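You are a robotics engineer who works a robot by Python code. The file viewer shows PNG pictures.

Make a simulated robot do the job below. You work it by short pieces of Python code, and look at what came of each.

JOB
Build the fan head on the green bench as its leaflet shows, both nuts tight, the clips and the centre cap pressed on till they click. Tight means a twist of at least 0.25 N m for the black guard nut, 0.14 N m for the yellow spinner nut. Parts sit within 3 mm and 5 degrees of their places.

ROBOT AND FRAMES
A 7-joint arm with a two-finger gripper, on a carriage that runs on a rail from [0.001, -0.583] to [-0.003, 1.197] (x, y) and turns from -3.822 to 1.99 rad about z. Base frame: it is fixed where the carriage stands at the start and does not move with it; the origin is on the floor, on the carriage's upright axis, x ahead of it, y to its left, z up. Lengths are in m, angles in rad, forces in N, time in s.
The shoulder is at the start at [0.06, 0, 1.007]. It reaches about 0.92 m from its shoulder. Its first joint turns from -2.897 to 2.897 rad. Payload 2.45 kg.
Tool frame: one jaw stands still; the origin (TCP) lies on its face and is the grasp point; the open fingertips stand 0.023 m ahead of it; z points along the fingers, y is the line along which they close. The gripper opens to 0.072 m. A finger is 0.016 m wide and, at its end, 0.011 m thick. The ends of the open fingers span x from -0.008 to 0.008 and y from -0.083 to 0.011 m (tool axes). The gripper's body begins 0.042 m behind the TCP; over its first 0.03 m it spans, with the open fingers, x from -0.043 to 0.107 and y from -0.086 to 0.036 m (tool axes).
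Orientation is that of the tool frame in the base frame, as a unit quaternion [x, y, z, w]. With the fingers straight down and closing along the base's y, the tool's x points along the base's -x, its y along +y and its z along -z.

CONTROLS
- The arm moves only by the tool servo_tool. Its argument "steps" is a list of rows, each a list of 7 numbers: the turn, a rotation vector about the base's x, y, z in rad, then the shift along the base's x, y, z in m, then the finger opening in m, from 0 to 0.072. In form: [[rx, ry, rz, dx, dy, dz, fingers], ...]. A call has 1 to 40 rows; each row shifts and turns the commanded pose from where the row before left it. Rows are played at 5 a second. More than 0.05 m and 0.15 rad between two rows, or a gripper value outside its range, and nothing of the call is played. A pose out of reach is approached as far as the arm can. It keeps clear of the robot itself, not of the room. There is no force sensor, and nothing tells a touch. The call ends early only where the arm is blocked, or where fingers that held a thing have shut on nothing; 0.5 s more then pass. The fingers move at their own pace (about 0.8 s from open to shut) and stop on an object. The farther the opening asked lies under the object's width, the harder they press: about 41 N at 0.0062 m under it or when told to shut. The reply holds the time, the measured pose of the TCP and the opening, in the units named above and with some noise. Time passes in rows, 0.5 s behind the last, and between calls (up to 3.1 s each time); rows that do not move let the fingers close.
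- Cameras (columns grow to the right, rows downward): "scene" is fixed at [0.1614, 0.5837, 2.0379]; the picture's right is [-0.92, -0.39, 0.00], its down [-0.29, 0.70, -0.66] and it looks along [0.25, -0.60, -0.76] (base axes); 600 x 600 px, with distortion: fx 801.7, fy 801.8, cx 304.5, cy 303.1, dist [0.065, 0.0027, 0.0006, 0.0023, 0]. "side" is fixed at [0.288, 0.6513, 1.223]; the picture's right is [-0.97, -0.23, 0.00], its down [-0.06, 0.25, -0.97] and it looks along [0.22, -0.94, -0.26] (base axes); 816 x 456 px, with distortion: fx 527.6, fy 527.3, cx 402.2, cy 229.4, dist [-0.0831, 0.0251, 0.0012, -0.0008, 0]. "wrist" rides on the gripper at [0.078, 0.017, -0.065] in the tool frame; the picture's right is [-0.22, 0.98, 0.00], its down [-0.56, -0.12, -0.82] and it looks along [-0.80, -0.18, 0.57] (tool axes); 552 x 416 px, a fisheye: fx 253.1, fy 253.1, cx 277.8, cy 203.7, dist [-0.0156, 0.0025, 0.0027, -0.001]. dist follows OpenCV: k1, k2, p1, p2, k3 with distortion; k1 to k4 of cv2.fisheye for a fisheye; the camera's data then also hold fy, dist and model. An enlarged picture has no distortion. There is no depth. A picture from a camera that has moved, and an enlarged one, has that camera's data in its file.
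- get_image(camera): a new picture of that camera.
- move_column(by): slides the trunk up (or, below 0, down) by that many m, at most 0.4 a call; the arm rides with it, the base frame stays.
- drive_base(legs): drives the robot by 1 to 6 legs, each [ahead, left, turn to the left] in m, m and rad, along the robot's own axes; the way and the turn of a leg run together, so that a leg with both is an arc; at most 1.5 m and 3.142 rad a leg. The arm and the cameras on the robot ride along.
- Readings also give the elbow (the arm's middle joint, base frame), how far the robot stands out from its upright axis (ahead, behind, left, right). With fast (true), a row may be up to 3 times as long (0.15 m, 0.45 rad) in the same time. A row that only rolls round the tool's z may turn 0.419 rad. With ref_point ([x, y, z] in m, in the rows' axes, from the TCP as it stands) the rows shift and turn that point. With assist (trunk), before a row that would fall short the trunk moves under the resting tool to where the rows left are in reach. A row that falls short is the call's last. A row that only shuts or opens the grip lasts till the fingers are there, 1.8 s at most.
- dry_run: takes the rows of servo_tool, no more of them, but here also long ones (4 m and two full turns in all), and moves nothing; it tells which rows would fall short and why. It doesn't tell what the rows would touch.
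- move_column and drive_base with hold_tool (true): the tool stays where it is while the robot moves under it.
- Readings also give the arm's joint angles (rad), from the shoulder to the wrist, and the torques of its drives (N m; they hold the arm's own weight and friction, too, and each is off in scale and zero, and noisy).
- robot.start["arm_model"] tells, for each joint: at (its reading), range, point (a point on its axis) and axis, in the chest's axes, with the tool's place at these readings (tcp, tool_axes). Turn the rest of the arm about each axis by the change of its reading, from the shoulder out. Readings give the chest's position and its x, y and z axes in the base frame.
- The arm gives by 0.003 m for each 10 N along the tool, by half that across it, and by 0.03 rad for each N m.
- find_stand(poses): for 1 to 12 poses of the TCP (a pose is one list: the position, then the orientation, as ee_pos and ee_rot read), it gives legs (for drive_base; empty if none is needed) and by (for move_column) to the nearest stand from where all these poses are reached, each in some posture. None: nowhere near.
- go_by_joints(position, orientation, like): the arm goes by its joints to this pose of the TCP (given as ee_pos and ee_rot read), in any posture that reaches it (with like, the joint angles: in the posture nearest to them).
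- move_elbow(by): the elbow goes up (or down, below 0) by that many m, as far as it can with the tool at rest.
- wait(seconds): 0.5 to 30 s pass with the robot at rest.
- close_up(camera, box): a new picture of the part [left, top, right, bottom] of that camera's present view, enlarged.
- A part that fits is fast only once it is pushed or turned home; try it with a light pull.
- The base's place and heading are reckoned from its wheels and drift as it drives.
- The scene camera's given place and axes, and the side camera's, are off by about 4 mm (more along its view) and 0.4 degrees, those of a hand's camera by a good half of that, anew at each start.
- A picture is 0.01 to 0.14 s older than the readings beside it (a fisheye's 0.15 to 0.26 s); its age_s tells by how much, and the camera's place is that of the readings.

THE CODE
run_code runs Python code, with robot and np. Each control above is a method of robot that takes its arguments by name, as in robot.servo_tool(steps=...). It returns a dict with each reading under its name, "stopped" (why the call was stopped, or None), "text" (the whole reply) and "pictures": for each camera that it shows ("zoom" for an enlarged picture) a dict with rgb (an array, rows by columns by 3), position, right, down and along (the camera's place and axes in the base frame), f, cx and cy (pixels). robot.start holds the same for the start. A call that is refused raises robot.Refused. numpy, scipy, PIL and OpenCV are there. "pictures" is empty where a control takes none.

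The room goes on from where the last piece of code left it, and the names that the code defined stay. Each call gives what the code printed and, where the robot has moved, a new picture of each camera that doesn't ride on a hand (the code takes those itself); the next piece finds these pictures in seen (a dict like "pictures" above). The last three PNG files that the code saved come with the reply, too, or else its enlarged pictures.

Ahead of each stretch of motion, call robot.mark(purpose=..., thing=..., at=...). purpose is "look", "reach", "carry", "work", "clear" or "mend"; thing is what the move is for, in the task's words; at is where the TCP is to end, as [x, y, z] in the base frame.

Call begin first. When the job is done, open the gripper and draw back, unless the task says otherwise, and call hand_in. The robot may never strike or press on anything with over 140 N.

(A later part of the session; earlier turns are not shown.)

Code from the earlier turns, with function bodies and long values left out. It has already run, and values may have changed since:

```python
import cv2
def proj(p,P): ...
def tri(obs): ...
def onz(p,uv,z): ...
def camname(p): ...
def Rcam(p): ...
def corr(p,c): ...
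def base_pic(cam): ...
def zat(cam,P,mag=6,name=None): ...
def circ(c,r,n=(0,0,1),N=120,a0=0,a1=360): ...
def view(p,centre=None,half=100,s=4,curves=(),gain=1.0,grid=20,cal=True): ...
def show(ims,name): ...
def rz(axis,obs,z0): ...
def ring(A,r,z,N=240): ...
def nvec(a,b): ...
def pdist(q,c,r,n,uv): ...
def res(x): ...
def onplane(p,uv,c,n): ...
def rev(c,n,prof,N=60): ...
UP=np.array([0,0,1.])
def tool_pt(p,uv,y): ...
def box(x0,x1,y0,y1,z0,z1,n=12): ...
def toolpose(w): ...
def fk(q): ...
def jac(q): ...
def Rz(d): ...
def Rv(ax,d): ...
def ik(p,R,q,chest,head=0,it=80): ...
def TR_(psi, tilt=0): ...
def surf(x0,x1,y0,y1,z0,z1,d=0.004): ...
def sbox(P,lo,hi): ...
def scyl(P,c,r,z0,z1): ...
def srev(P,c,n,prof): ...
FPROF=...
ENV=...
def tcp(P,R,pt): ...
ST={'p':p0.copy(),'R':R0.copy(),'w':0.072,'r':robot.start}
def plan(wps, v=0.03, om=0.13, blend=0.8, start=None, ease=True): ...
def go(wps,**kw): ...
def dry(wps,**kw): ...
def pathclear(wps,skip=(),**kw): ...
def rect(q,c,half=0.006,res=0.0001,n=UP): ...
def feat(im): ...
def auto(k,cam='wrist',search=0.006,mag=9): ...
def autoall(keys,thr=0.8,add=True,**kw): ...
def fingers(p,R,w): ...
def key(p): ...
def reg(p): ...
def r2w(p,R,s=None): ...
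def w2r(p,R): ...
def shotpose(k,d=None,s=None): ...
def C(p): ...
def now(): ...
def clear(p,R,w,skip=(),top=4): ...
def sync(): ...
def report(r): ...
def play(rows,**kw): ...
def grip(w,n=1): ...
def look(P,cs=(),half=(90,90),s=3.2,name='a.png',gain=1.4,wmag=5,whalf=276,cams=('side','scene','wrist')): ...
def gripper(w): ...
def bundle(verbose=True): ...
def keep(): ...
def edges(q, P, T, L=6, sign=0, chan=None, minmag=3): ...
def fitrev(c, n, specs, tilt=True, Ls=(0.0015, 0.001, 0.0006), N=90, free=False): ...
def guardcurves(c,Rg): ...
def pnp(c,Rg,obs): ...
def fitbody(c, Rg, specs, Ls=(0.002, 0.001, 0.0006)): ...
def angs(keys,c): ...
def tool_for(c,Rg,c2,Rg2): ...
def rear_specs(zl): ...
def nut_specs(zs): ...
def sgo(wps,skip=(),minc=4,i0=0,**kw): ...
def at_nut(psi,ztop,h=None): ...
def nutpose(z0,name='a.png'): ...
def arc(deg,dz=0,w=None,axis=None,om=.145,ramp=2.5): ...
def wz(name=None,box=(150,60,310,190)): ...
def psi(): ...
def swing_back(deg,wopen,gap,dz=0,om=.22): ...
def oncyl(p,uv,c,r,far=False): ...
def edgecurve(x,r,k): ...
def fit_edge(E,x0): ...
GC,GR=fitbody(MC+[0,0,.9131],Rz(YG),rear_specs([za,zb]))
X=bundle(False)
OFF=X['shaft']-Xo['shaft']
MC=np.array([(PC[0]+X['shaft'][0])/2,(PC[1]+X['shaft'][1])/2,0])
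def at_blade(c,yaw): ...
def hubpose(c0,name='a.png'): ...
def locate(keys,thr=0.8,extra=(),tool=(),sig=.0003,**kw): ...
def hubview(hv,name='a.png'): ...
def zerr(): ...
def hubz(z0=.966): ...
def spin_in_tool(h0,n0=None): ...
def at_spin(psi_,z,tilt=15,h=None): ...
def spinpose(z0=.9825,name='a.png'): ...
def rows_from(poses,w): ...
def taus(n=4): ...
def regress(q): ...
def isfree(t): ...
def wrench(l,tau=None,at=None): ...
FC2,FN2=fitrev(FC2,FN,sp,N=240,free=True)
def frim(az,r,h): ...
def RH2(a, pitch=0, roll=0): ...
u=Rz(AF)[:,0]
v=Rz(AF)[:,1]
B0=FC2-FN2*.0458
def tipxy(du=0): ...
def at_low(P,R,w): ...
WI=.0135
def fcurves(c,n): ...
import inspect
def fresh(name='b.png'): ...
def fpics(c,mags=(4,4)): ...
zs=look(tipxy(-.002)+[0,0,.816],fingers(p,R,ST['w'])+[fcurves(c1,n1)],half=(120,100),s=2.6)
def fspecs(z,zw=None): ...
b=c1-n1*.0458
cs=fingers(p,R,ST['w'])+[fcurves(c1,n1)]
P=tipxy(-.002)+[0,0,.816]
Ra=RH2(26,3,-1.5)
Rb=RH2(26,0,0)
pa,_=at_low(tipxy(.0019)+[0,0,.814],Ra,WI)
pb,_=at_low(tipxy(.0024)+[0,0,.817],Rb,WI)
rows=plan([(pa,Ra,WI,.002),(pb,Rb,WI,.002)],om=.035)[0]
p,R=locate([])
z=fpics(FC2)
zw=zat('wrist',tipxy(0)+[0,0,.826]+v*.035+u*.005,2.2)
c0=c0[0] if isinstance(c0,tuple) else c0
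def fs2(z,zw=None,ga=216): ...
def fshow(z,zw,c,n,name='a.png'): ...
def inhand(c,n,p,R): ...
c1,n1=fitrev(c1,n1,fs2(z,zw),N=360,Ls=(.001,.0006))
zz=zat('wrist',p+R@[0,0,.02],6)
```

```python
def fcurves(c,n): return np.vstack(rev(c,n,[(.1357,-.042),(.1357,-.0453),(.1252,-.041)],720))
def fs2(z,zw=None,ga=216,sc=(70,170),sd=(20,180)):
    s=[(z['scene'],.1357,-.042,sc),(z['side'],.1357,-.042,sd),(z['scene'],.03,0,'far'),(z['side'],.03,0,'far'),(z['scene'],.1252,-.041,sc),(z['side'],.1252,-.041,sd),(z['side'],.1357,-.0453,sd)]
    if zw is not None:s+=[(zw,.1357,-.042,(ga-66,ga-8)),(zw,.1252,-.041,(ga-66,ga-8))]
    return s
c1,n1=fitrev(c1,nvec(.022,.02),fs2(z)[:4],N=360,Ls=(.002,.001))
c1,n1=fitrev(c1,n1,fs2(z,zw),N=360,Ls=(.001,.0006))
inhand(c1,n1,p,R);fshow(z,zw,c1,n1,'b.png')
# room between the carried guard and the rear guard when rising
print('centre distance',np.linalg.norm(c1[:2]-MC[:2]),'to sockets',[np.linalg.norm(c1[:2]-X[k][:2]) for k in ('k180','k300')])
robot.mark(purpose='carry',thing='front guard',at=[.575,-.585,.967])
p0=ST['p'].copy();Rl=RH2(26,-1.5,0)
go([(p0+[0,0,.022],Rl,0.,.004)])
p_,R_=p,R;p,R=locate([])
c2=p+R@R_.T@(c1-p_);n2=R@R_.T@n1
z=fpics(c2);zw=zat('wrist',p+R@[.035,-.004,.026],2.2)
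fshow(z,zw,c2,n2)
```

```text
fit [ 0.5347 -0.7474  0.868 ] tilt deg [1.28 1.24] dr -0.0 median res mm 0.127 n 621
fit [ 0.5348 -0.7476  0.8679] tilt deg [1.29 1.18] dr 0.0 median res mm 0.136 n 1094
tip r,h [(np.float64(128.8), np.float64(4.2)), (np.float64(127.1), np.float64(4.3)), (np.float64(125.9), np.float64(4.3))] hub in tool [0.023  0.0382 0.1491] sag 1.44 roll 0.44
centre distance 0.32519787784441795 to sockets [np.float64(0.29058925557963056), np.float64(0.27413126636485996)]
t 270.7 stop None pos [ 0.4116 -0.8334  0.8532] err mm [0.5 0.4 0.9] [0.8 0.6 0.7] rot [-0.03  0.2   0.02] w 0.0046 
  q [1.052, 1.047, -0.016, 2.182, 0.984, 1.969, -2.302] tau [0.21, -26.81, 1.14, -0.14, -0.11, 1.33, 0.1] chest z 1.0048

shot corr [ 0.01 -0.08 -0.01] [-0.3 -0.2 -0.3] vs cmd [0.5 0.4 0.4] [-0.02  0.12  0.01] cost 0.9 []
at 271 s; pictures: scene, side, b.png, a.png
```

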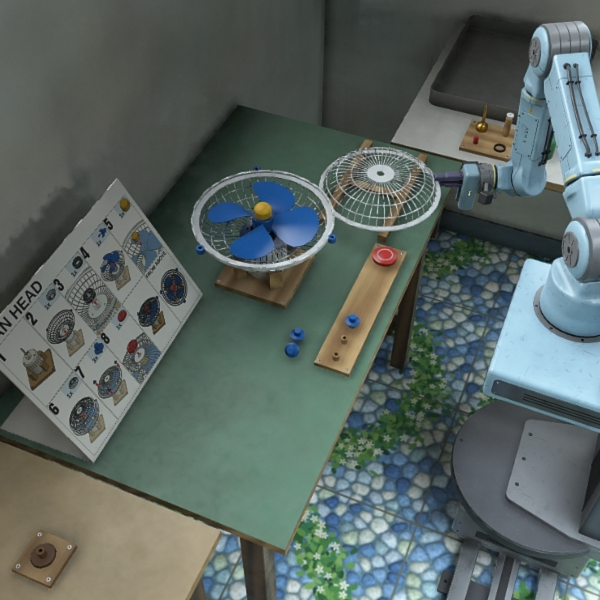

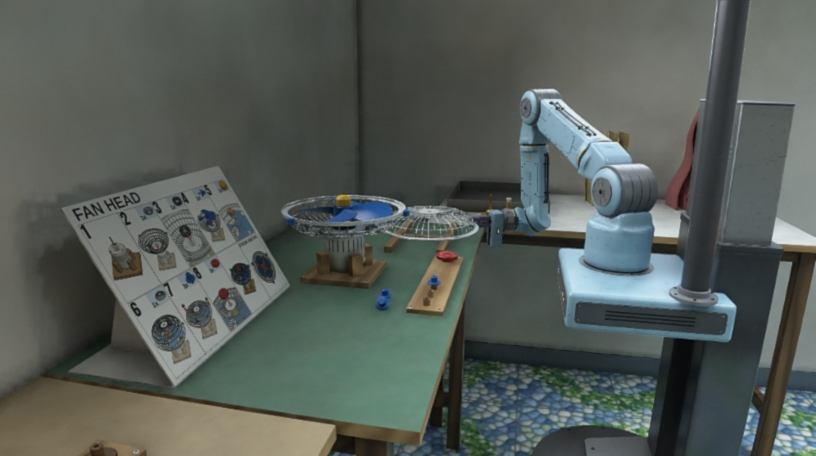

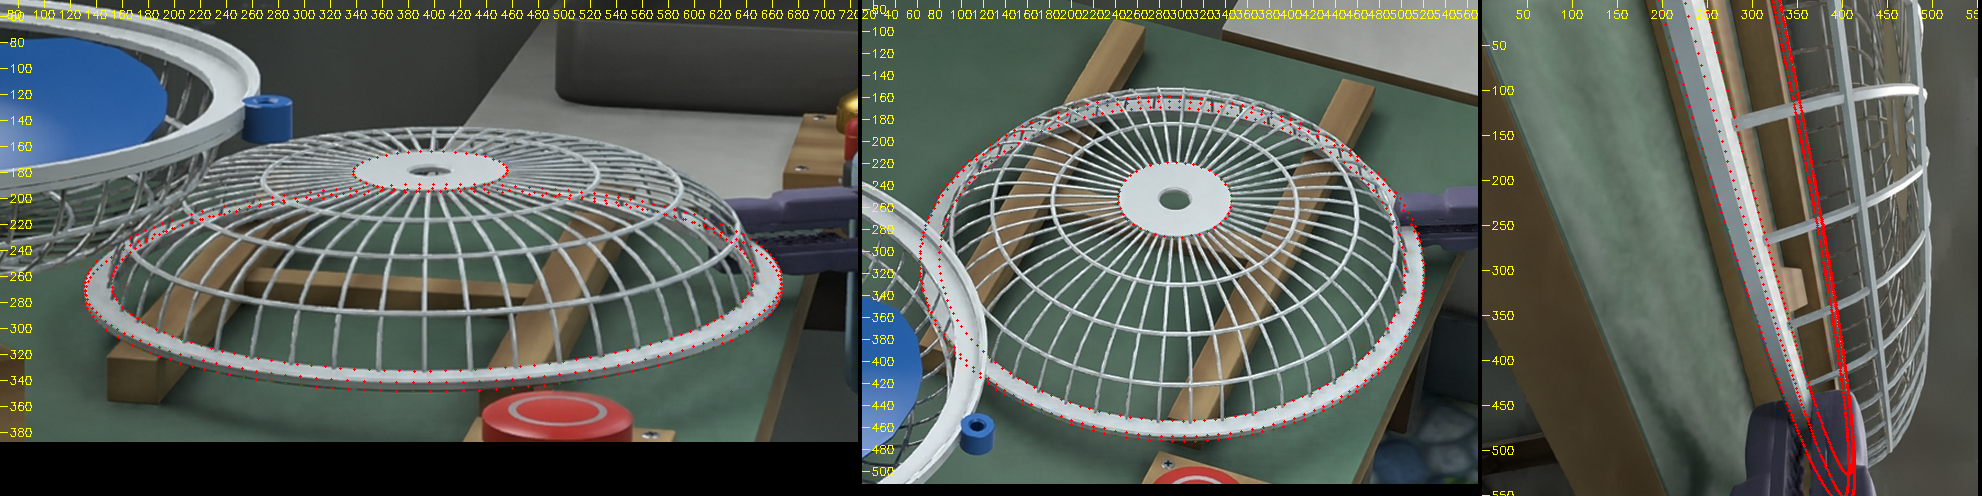

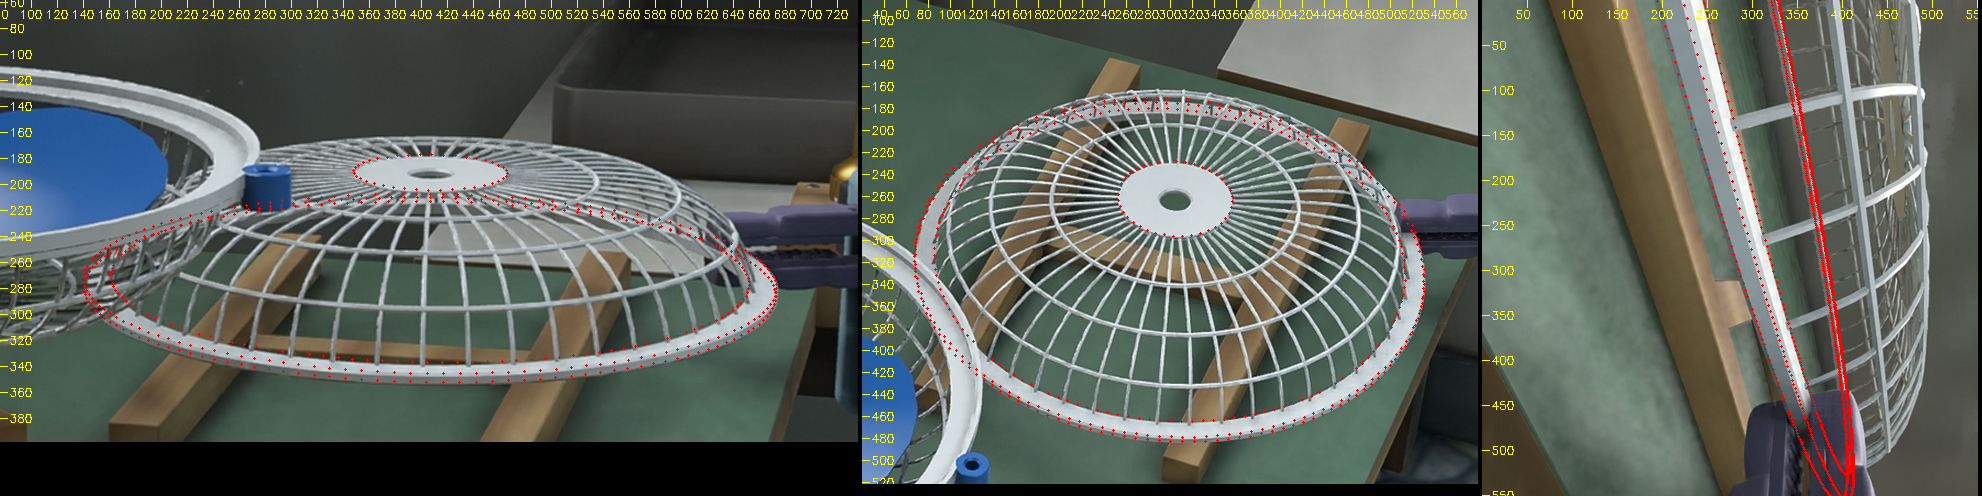

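```python
c2,n2=fitrev(c2,n2,fs2(z,zw),N=360,Ls=(.001,.0006));inhand(c2,n2,p,R)
HC,HN=R.T@(c2-p),R.T@n2
MC3=np.array([MC[0],MC[1],.955])
zb=zat('scene',MC3,3.8);zb2=zat('side',MC3,5.5)
show([view(zb,MC3,(290,220),1.5),view(zb2,MC3,(370,150),1.3)],'a.png')
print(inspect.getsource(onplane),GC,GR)
```

```text
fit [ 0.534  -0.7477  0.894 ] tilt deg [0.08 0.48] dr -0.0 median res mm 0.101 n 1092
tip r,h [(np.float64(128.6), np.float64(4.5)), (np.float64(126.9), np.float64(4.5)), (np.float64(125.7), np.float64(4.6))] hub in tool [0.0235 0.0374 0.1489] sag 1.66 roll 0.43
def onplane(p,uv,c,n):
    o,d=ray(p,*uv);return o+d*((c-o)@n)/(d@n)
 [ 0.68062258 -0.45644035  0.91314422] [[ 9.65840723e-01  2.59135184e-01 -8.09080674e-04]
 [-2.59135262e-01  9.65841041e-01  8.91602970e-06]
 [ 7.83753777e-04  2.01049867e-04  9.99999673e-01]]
at 271 s; pictures: a.png
```

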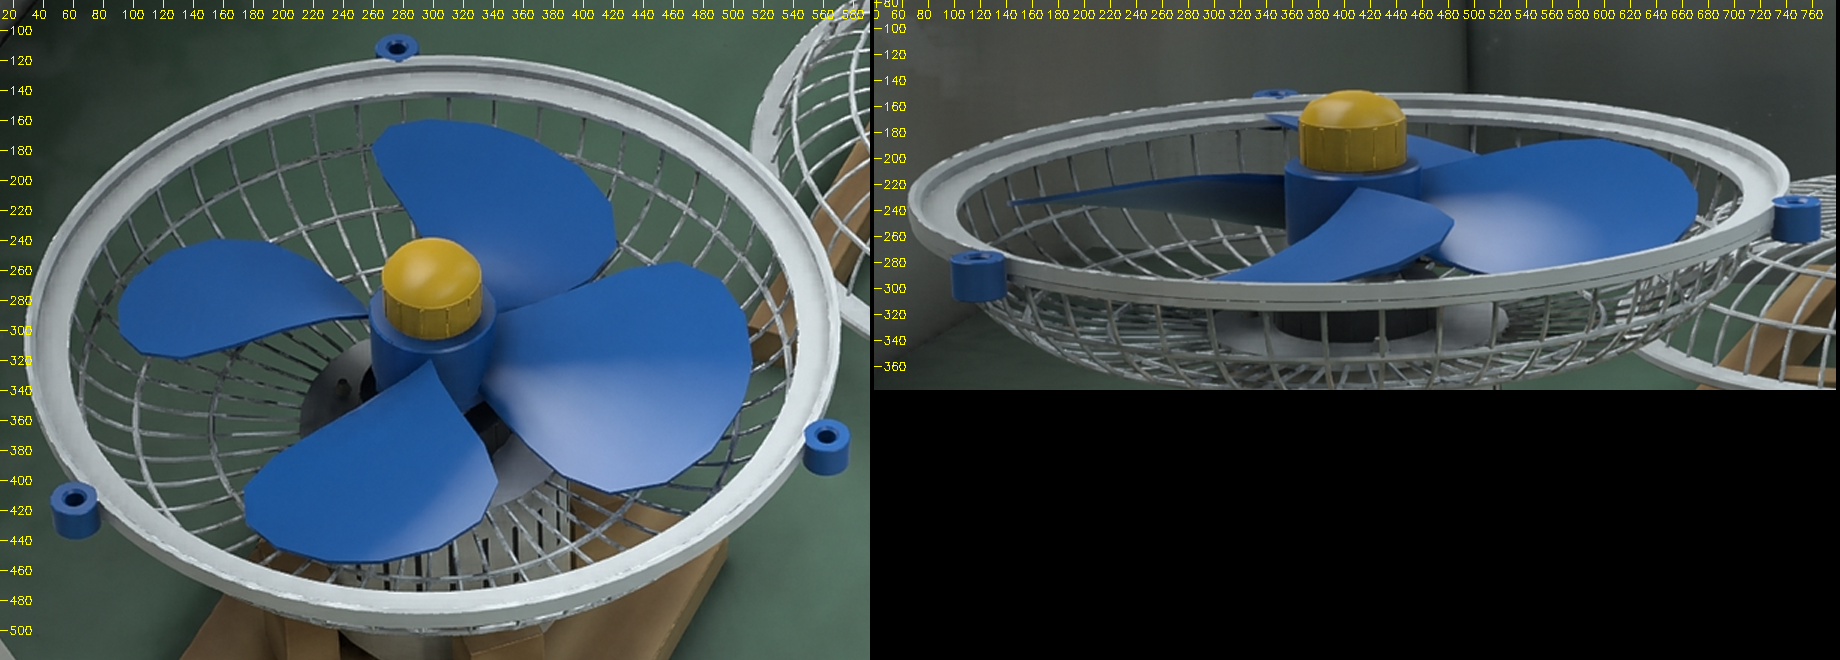

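```python
def bmask(z):
    a=z['rgb'].astype(int);return (a[...,2]-a[...,0]>28)&(a[...,2]-a[...,1]>18)
m1=cv2.dilate(bmask(zb).astype(np.uint8),np.ones((3,3),np.uint8))
rr,aa,zz_=np.meshgrid(np.arange(.07,.122,.001),np.arange(40,130,2.),np.arange(.925,.975,.001),indexing='ij')
okk=np.ones(rr.size,bool)
for k in range(4):
    a=np.radians(aa+90*k).ravel();P=np.c_[MC[0]+rr.ravel()*np.cos(a),MC[1]+rr.ravel()*np.sin(a),zz_.ravel()]
    uv=np.round(proj(C(zb),P)).astype(int);okk&=m1[np.clip(uv[:,1],0,599),np.clip(uv[:,0],0,599)]>0
okk=okk.reshape(rr.shape)
for j in range(0,rr.shape[1],2):
    o=okk[:,j]
    if o.any():
        i=np.where(o.any(1))[0].max();print(aa[0,j,0],'rmax',round(rr[i,0,0],3),'z',np.round(zz_[0,0][o[i]][[0,-1]],3))
BLP=np.vstack([np.c_[MC[0]+rr[okk]*np.cos(np.radians(aa[okk]+90*k)),MC[1]+rr[okk]*np.sin(np.radians(aa[okk]+90*k)),zz_[okk]] for k in range(4)])
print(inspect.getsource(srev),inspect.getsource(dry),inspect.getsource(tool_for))
```

```text
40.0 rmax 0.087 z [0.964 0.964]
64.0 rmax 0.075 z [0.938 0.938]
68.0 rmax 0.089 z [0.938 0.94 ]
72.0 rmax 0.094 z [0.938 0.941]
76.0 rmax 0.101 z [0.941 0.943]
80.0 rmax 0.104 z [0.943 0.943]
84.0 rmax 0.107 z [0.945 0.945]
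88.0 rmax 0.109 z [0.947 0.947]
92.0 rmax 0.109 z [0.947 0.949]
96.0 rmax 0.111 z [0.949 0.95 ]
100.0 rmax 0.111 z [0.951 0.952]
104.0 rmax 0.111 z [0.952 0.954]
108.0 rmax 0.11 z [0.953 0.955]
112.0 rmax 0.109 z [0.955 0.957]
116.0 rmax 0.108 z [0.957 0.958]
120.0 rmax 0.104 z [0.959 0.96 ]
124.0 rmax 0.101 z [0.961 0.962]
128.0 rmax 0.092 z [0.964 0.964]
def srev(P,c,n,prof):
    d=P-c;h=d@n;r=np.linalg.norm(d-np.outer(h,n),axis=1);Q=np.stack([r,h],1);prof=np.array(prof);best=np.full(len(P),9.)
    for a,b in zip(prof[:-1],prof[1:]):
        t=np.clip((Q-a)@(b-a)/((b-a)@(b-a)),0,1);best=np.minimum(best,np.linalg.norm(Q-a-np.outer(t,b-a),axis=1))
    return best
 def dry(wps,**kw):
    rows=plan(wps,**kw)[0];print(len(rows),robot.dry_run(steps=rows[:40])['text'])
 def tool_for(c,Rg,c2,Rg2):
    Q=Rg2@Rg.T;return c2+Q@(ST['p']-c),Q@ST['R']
at 271 s; pictures: none, as the robot has not moved
```

```python
RC=np.array([np.mean([X[k][0] for k in ('k60','k180','k300')]),np.mean([X[k][1] for k in ('k60','k180','k300')]),.961]);print(RC,MC)
e240=np.array([np.cos(np.radians(240)),np.sin(np.radians(240)),0]);t240=np.cross(UP,e240)
def front_goal(delta=.016,tilt=2.3,lift=0):
    # tool pose for the guard lying offset toward the hand, far side down on the flange
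    n=UP*np.cos(np.radians(tilt))-e240*np.sin(np.radians(tilt));b=RC+e240*delta+UP*(lift-(.045-delta)*np.tan(np.radians(tilt)));c=b+n*.046
    g=np.array([0,0,.023])-HC;g-=HN*(g@HN);g/=np.linalg.norm(g);G=e240-n*(e240@n);G/=np.linalg.norm(G)
    R=np.stack([G,np.cross(n,G),n],1)@np.stack([g,np.cross(HN,g),HN],1).T
    return c-R@HC,R,c,n
pg,Rg_,cg,ng=front_goal(.017,2.3,.007)
p0=ST['p'].copy();R0=ST['R'].copy();Rm=Rz(24)@R0
wps=[(p0+[0.003,0.003,.125],R0,0.,.016),(p0+[.03,.036,.168],Rz(3)@R0,0.,.018),(np.r_[pg[:2]+[-.004,-.005],1.02],Rm,0.,.02),(pg+[0,0,.015],Rg_,0.,.012),(pg,Rg_,0.,.006)]
rows,PP,RR,ws=plan(wps,blend=1.)
GP=np.vstack(rev(HC,HN,FPROF[2:],90));from scipy.spatial import cKDTree
kt=cKDTree(BLP);o=[]
for i,(a,b) in enumerate(zip(PP,RR)):
    Q=GP@b.T+a;o.append(min([(round(float(ENV[k](Q-OFF).min()*1000),1),k) for k in ENV if k not in('front','blade')]+[(round(kt.query(Q)[0].min()*1000,1),'bl')]))
print(len(rows),o);print(pg,clear(pg,Rg_,.0046,('front',)));dry(wps,blend=1.)
```

```text
[ 0.68047511 -0.45656638  0.961     ] [ 0.68038148 -0.45677896  0.        ]
34 [(29.4, 'rails'), (29.7, 'rails'), (31.5, 'cap'), (36.9, 'cap'), (47.4, 'cap'), (61.1, 'cap'), (68.9, 'rear'), (58.5, 'rear'), (50.9, 'rear'), (47.2, 'rear'), (44.7, 'rear'), (41.3, 'rear'), (39.8, 'rear'), (43.1, 'rear'), (49.3, 'rear'), (52.9, 'rear'), (np.float64(51.4), 'bl'), (np.float64(42.5), 'bl'), (np.float64(40.8), 'bl'), (31.5, 'spinner'), (25.0, 'spinner'), (24.9, 'spinner'), (25.0, 'spinner'), (29.9, 'spinner'), (np.float64(40.6), 'bl'), (np.float64(40.3), 'bl'), (np.float64(38.6), 'bl'), (np.float64(33.3), 'bl'), (np.float64(25.5), 'bl'), (np.float64(17.7), 'bl'), (np.float64(11.7), 'bl'), (np.float64(7.9), 'bl'), (np.float64(6.2), 'bl'), (np.float64(5.7), 'bl'), (np.float64(5.6), 'bl')]
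[ 0.59374129 -0.59839064  0.9769376 ] [(2.0, 'mov', 'rear'), (15.6, 'fix', 'rear'), (63.2, 'mov', 'blade'), (64.8, 'fix', 'blade')]
34 every row is in reach
at 271 s; pictures: scene, side
```

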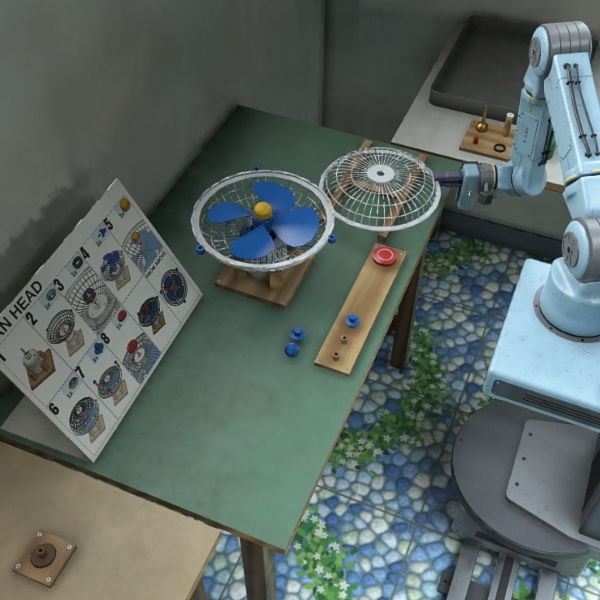

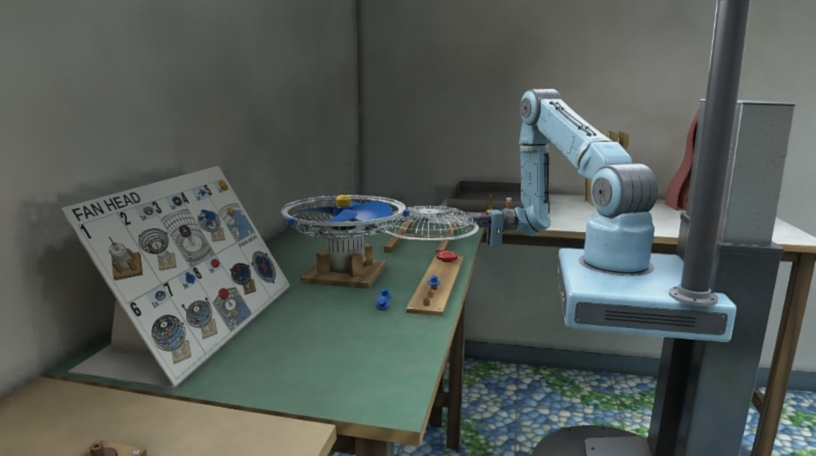

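```python
pg,Rg_,cg,ng=front_goal(.0165,2.3,.010)
wps[-2:]=[(pg+[0,0,.013],Rg_,0.,.012),(pg,Rg_,0.,.006)]
robot.mark(purpose='carry',thing='front guard',at=list(map(float,front_goal(.016,2.3,0)[0])))
go(wps,blend=1.)
p,R=locate([])
c3,n3=p+R@HC,R@HN
z=fpics(c3);zw=zat('wrist',p+R@[.035,-.004,.026],2.2)
c3,n3=fitrev(c3,n3,fs2(z,zw,240),N=360,Ls=(.001,.0006));inhand(c3,n3,p,R);print('vs goal',(c3-cg)*1000,np.degrees(n3-ng))
fshow(z,zw,c3,n3,'b.png')
LIP=np.vstack([circ(RC,.1403,UP,900),circ(RC-[0,0,.0075],.1403,UP,900)])
zs=look(p+R@[0,-.01,.023],fingers(p,R,.0046)+[fcurves(c3,n3),LIP],half=(100,90),s=2.8)
```

```text
t 277.5 stop None pos [ 0.5945 -0.5978  0.9795] err mm [ 1.   0.7 -0.8] [ 0.5  0.1 -0.4] rot [ 0.05  0.03 -0.12] w 0.0046 
  q [0.391, 0.749, 0.04, 2.075, 1.367, 1.719, -1.803] tau [0.28, -27.05, 0.88, -2.8, 0.54, 1.76, -0.04] chest z 1.0069

shot corr [-0.02 -0.01  0.05] [-0.2 -0.   0.2] vs cmd [ 0.3  0.1 -0.2] [ 0.03  0.02 -0.07] cost 0.3 []
fit [ 0.673  -0.4684  1.0163] tilt deg [1.32 2.09] dr -0.0 median res mm 0.166 n 1094
tip r,h [(np.float64(128.9), np.float64(3.4)), (np.float64(127.2), np.float64(3.4)), (np.float64(125.9), np.float64(3.5))] hub in tool [0.0245 0.0381 0.1492] sag 1.86 roll 0.4
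vs goal [-0.13461118  0.85989374  0.46998676] [ 0.17253909  0.10086048 -0.0073225 ]
at 278 s; pictures: scene, side, b.png, a.png
```

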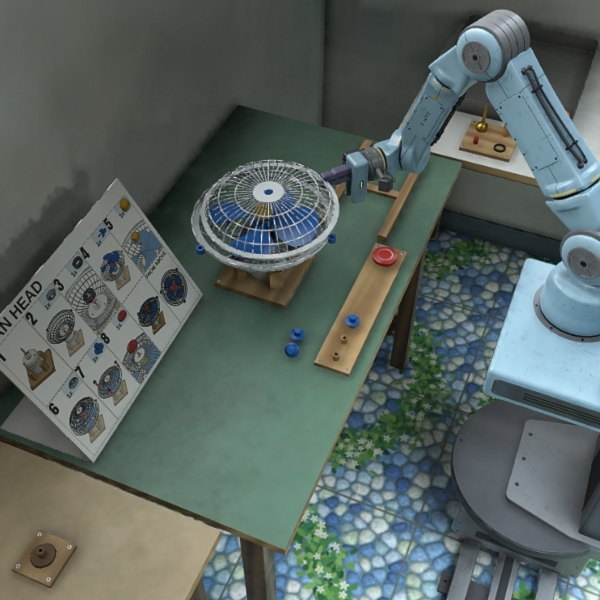

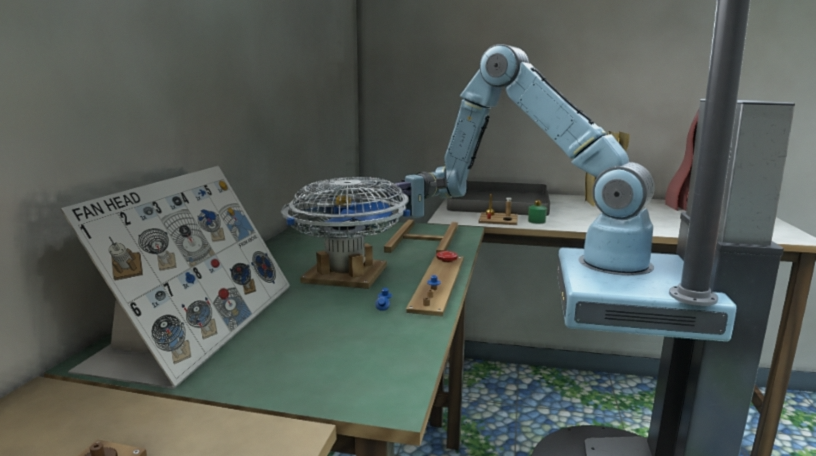

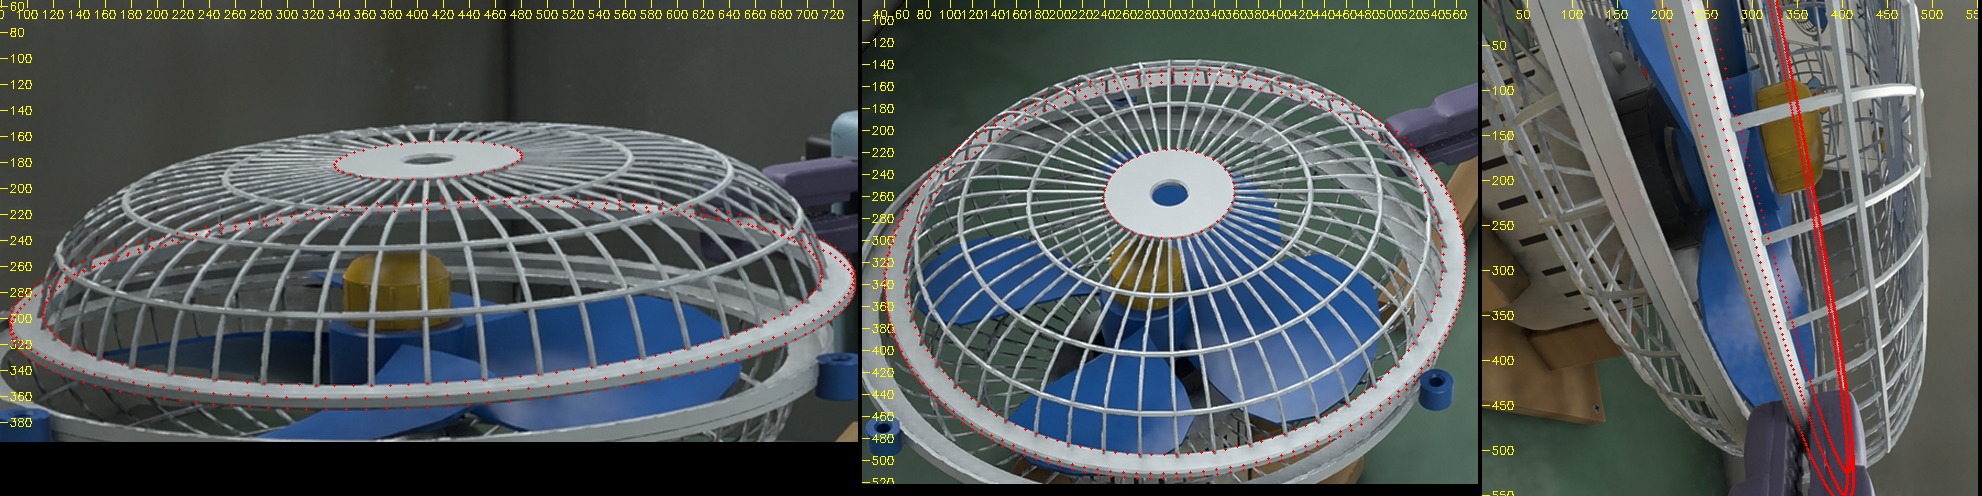

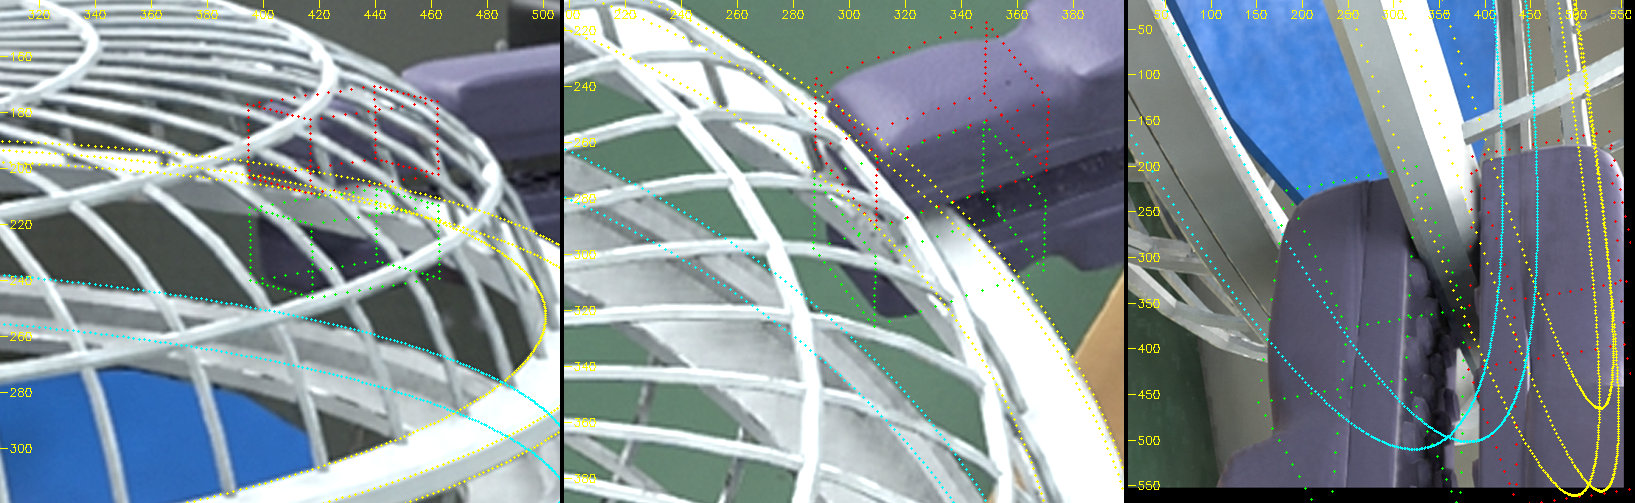

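```python
tau0=ST['r']['joint torques'];w0=wrench(ST['r'])
for t in ([-.008,-.0156,.023],[.008,-.0156,.023],[.008,-.0046,.023]):
    d=p+R@t-RC;print(np.linalg.norm(d[:2]),d[2])
pg,Rg_,cg,ng=front_goal(.0168,2.3,.0003)
go([(pg,Rg_,0.,.0025)])
p,R=locate([]);print(w0,wrench(ST['r']))
def fpics(c): return {'side':zat('side',c-[0,0,.03],5),'scene':zat('scene',c-[0,0,.035],3.6)}
def fshow(z,zw,c,n,name='a.png'):
    cs=[np.vstack([fcurves(c,n)[::5],circ(c,.03,n,40)])]
    show([view(z['side'],c-[0,0,.035],(360,150),1.3,cs),view(z['scene'],c-[0,0,.04],(280,220),1.05,cs)]+([view(zw,None,276,.85,[fcurves(c,n),LIP],grid=50)] if zw else []),name)
c3,n3=p+R@HC,R@HN
z=fpics(c3);zw=zat('wrist',p+R@[.035,-.004,.026],2.2)
c3,n3=fitrev(c3,n3,fs2(z,zw,240),N=360,Ls=(.001,.0006));inhand(c3,n3,p,R);print('vs goal',(c3-cg)*1000,np.degrees(n3-ng))
fshow(z,zw,c3,n3,'b.png')
z1=zat('side',X['k180']+[.03,0,0],10);z2=zat('side',X['k60']+[-.02,0,0],10)
show([view(z1,None,(400,200),1.2,gain=1.2),view(z2,None,(400,200),1.2,gain=1.3)],'a.png')
```

```text
0.14472196280974386 0.002836773092814715
0.14175915386236815 0.0028492954523476888
0.14164883306278936 0.013848717688330514
t 279.2 stop None pos [ 0.5944 -0.5977  0.9704] err mm [-0.2  0.5 -0.2] [0.6 0.5 0.2] rot [0.16 0.02 0.09] w 0.0046 
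  q [0.396, 0.771, 0.045, 2.073, 1.365, 1.724, -1.827] tau [1.3, -26.57, 1.03, -3.07, 0.42, 1.78, 0.1] chest z 1.0069

shot corr [-0.07 -0.01 -0.04] [-0.2 -0.2 -0.1] vs cmd [0.3 0.3 0.1] [0.1  0.01 0.05] cost 0.5 []
(array([-1.2, -0.2,  2.4]), array([ 0.23, -0.28,  0.04])) (array([ 0.4, -2.5,  1.3]), array([ 0.48, -0.3 ,  0.62]))
fit [ 0.6725 -0.4685  1.0067] tilt deg [1.25 2.13] dr -0.04 median res mm 0.145 n 1095
tip r,h [(np.float64(128.7), np.float64(3.7)), (np.float64(126.9), np.float64(3.8)), (np.float64(125.7), np.float64(3.9))] hub in tool [0.0244 0.0376 0.1489] sag 1.9 roll 0.52
vs goal [-0.4525767   0.97509663  0.53008766] [ 0.0995882   0.13608456 -0.00698217]
at 279 s; pictures: scene, side, a.png
```

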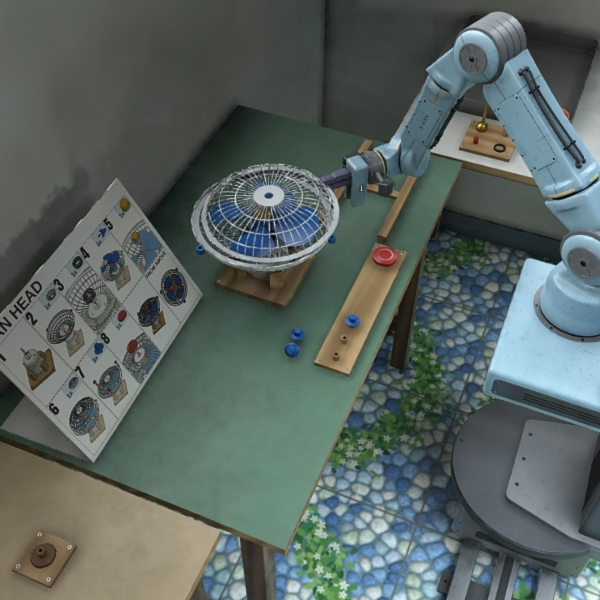

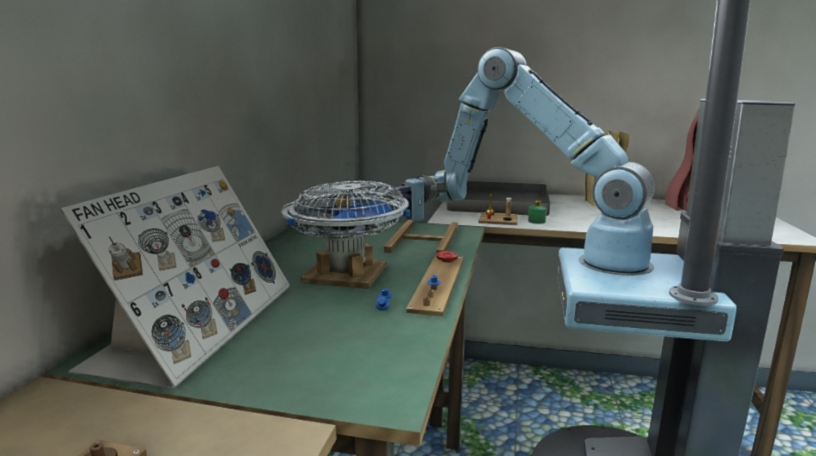

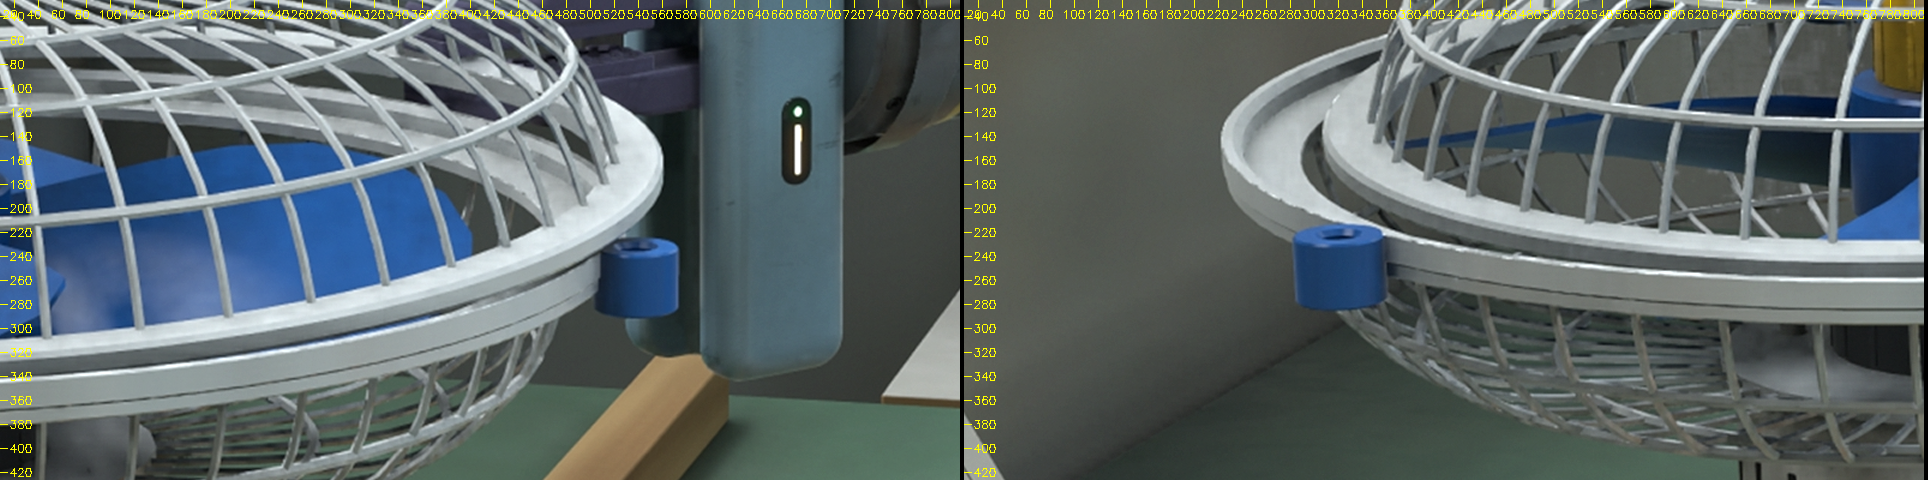

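```python
WP=.018
play([[0,0,0,0,0,-.0007,0.],[0,0,0,0,0,0,WP]])
RP=RH2(56,0,0)
def push_at(r,z): return tcp(RC*[1,1,0]+e240*r+[0,0,z],RP,[0,0,.023])
p0=ST['p'].copy()
robot.mark(purpose='reach',thing='front guard',at=list(map(float,push_at(.155,.9628))))
sgo([(p0+e240*.0135+[0,0,.0008],ST['R'],WP,.005),(push_at(.157,.9655),RP,WP,.005),(push_at(.1555,.9628),RP,WP,.004)],skip=('front',),minc=0,blend=.5,om=.06)
p,R=locate([])
z=fpics(c3);zw=zat('wrist',p+R@[.035,-.004,.03],2.2)
c4,n4=fitrev(c3,n3,fs2(z,None,240),N=360,Ls=(.0015,.001,.0006));inhand(c4,n4,p,R)
def seat(c,n):
    b=c-n*.046-RC;print('rim centre: radial %.1f lateral %.1f z %.1f mm; tilt along %.2f across %.2f'%(b@e240*1000,b@t240*1000,b[2]*1000,np.degrees(n@e240),np.degrees(n@t240)))
seat(c4,n4);d=p+R@[0,0,.023]-RC;print('tip',d@e240,d@t240,d[2])
fshow(z,zw,c4,n4,'b.png')
zs=look(p+R@[0,0,.023],fingers(p,R,WP)+[fcurves(c4,n4),LIP],half=(100,90),s=2.8,gain=1.2)
```

```text
t 279.9 stop None pos [ 0.5944 -0.5977  0.9706] err mm [-0.2  0.5  0.8] [0.6 0.5 1.1] rot [0.12 0.02 0.1 ] w 0.0179 
  q [0.396, 0.771, 0.044, 2.072, 1.363, 1.724, -1.826] tau [0.82, -25.51, 1.04, -2.52, 0.38, 1.29, -0.01] chest z 1.0069
clearance [((3.0, 'mov', 'rear'), 0), ((3.1, 'mov', 'rear'), 0.5)]
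t 281.6 stop None pos [ 0.5893 -0.6099  0.9637] err mm [-0.8  1.   1.2] [-0.5  0.4  0.9] rot [-0.16  0.11 -0.13] w 0.0179 
  q [0.447, 0.812, 0.059, 2.0, 1.192, 1.765, -1.799] tau [-0.02, -27.19, 0.63, -3.01, 0.5, 1.07, 0.05] chest z 1.0069

shot corr [ 0.07 -0.05  0.05] [ 0.2 -0.1 -0.4] vs cmd [-0.3  0.2  0.6] [-0.1   0.07 -0.08] cost 1.0 []
fit [ 0.6725 -0.4677  1.006 ] tilt deg [1.41 2.72] dr -0.07 median res mm 0.134 n 1028
tip r,h [(np.float64(140.2), np.float64(-4.5)), (np.float64(139.4), np.float64(-4.4)), (np.float64(139.0), np.float64(-4.4))] hub in tool [0.0111 0.043  0.1643] sag 2.93 roll 0.36
rim centre: radial 16.1 lateral -1.2 z -0.9 mm; tilt along -3.06 across -0.14
tip 0.15547400866783145 -0.00035979344596142736 0.0023277846993575713
at 282 s; pictures: scene, side, a.png
```

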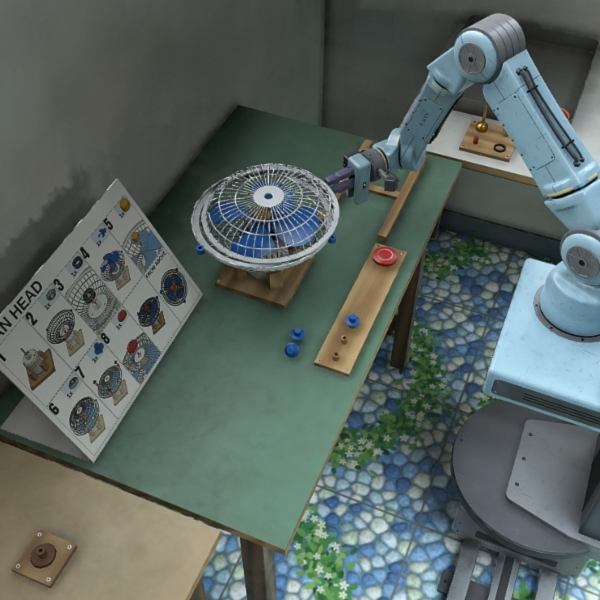

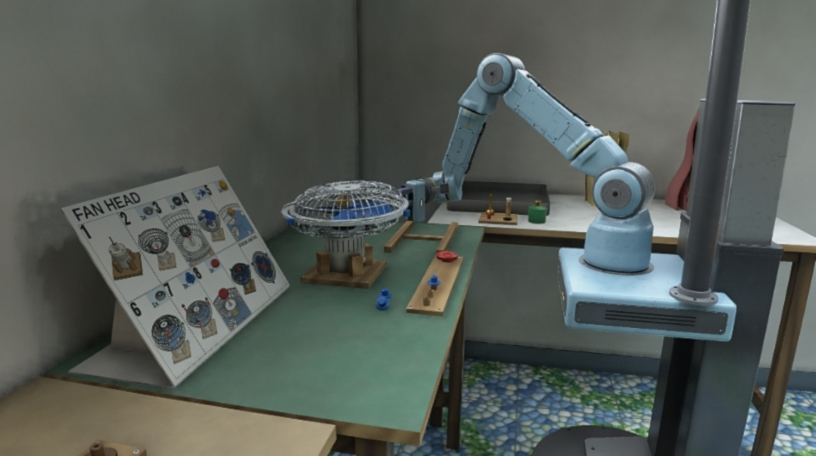

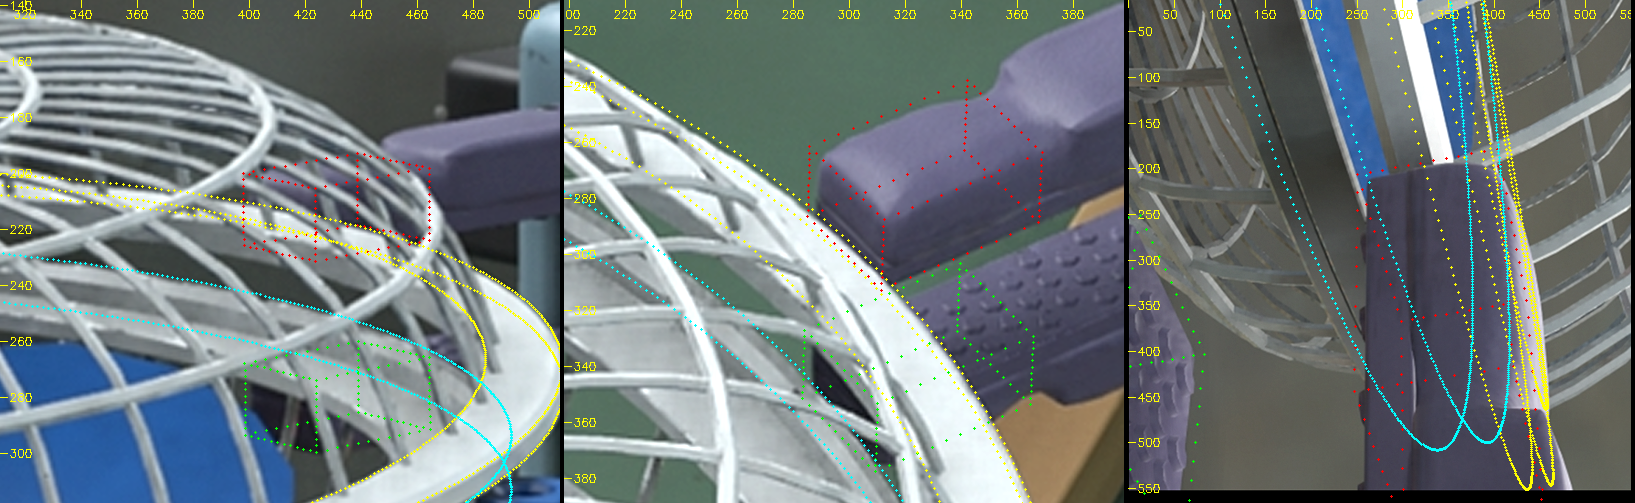

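```python
robot.mark(purpose='work',thing='front guard',at=list(map(float,push_at(.137,.9625))))
w0=wrench(ST['r'])
go([(push_at(.1445,.9625),RP,WP,.0025)])
p,R=locate([]);print(w0,wrench(ST['r']))
z=fpics(c4);zw=zat('wrist',p+R@[.035,-.004,.03],2.2)
c5,n5=fitrev(c4-e240*.0065,n4,fs2(z)[2:4],N=360,Ls=(.004,.002,.001),tilt=False)
c5,n5=fitrev(c5,n5,fs2(z,None,240),N=360,Ls=(.0015,.001,.0006));inhand(c5,n5,p,R);seat(c5,n5);d=p+R@[0,0,.023]-RC;print('tip',d@e240,d@t240,d[2])
fshow(z,zw,c5,n5,'a.png')
z1=zat('side',X['k180']+[.03,0,0],10);z2=zat('side',X['k60']+[-.02,0,0],10)
show([view(z1,None,(400,200),1.2,gain=1.2),view(z2,None,(400,200),1.2,gain=1.3)],'c.png')
```

```text
t 283.5 stop None pos [ 0.5957 -0.6007  0.9636] err mm [ 0.3 -0.5  1.2] [0.4 0.1 1.1] rot [-0.14  0.06 -0.1 ] w 0.0179 
  q [0.426, 0.815, 0.061, 1.991, 1.218, 1.752, -1.792] tau [-0.41, -27.06, 1.49, -3.12, 0.36, 1.19, 0.02] chest z 1.0069

shot corr [ 0.06 -0.03  0.04] [-0.1 -0.  -0.4] vs cmd [0.2 0.1 0.7] [-0.08  0.04 -0.06] cost 0.8 []
(array([ 2.3, -0.7, -0.1]), array([-0.05,  0.06,  0.42])) (array([ 2.7,  0.1, -0.3]), array([ 0.13, -0.09,  0.61]))
fit [ 0.6761 -0.4635  1.0058] tilt deg [1.41 2.72] dr -0.0 median res mm 0.136 n 359
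fit [ 0.6759 -0.4638  1.006 ] tilt deg [0.88 1.89] dr -0.1 median res mm 0.141 n 1044
tip r,h [(np.float64(134.9), np.float64(-1.9)), (np.float64(134.1), np.float64(-1.9)), (np.float64(133.8), np.float64(-1.8))] hub in tool [0.0101 0.043  0.1583] sag 1.97 roll 0.31
rim centre: radial 10.2 lateral -0.2 z -1.0 mm; tilt along -2.07 across -0.18
tip 0.14433078170139088 0.0001832469997293529 0.0021618108932123237
at 284 s; pictures: scene, side, c.png
```

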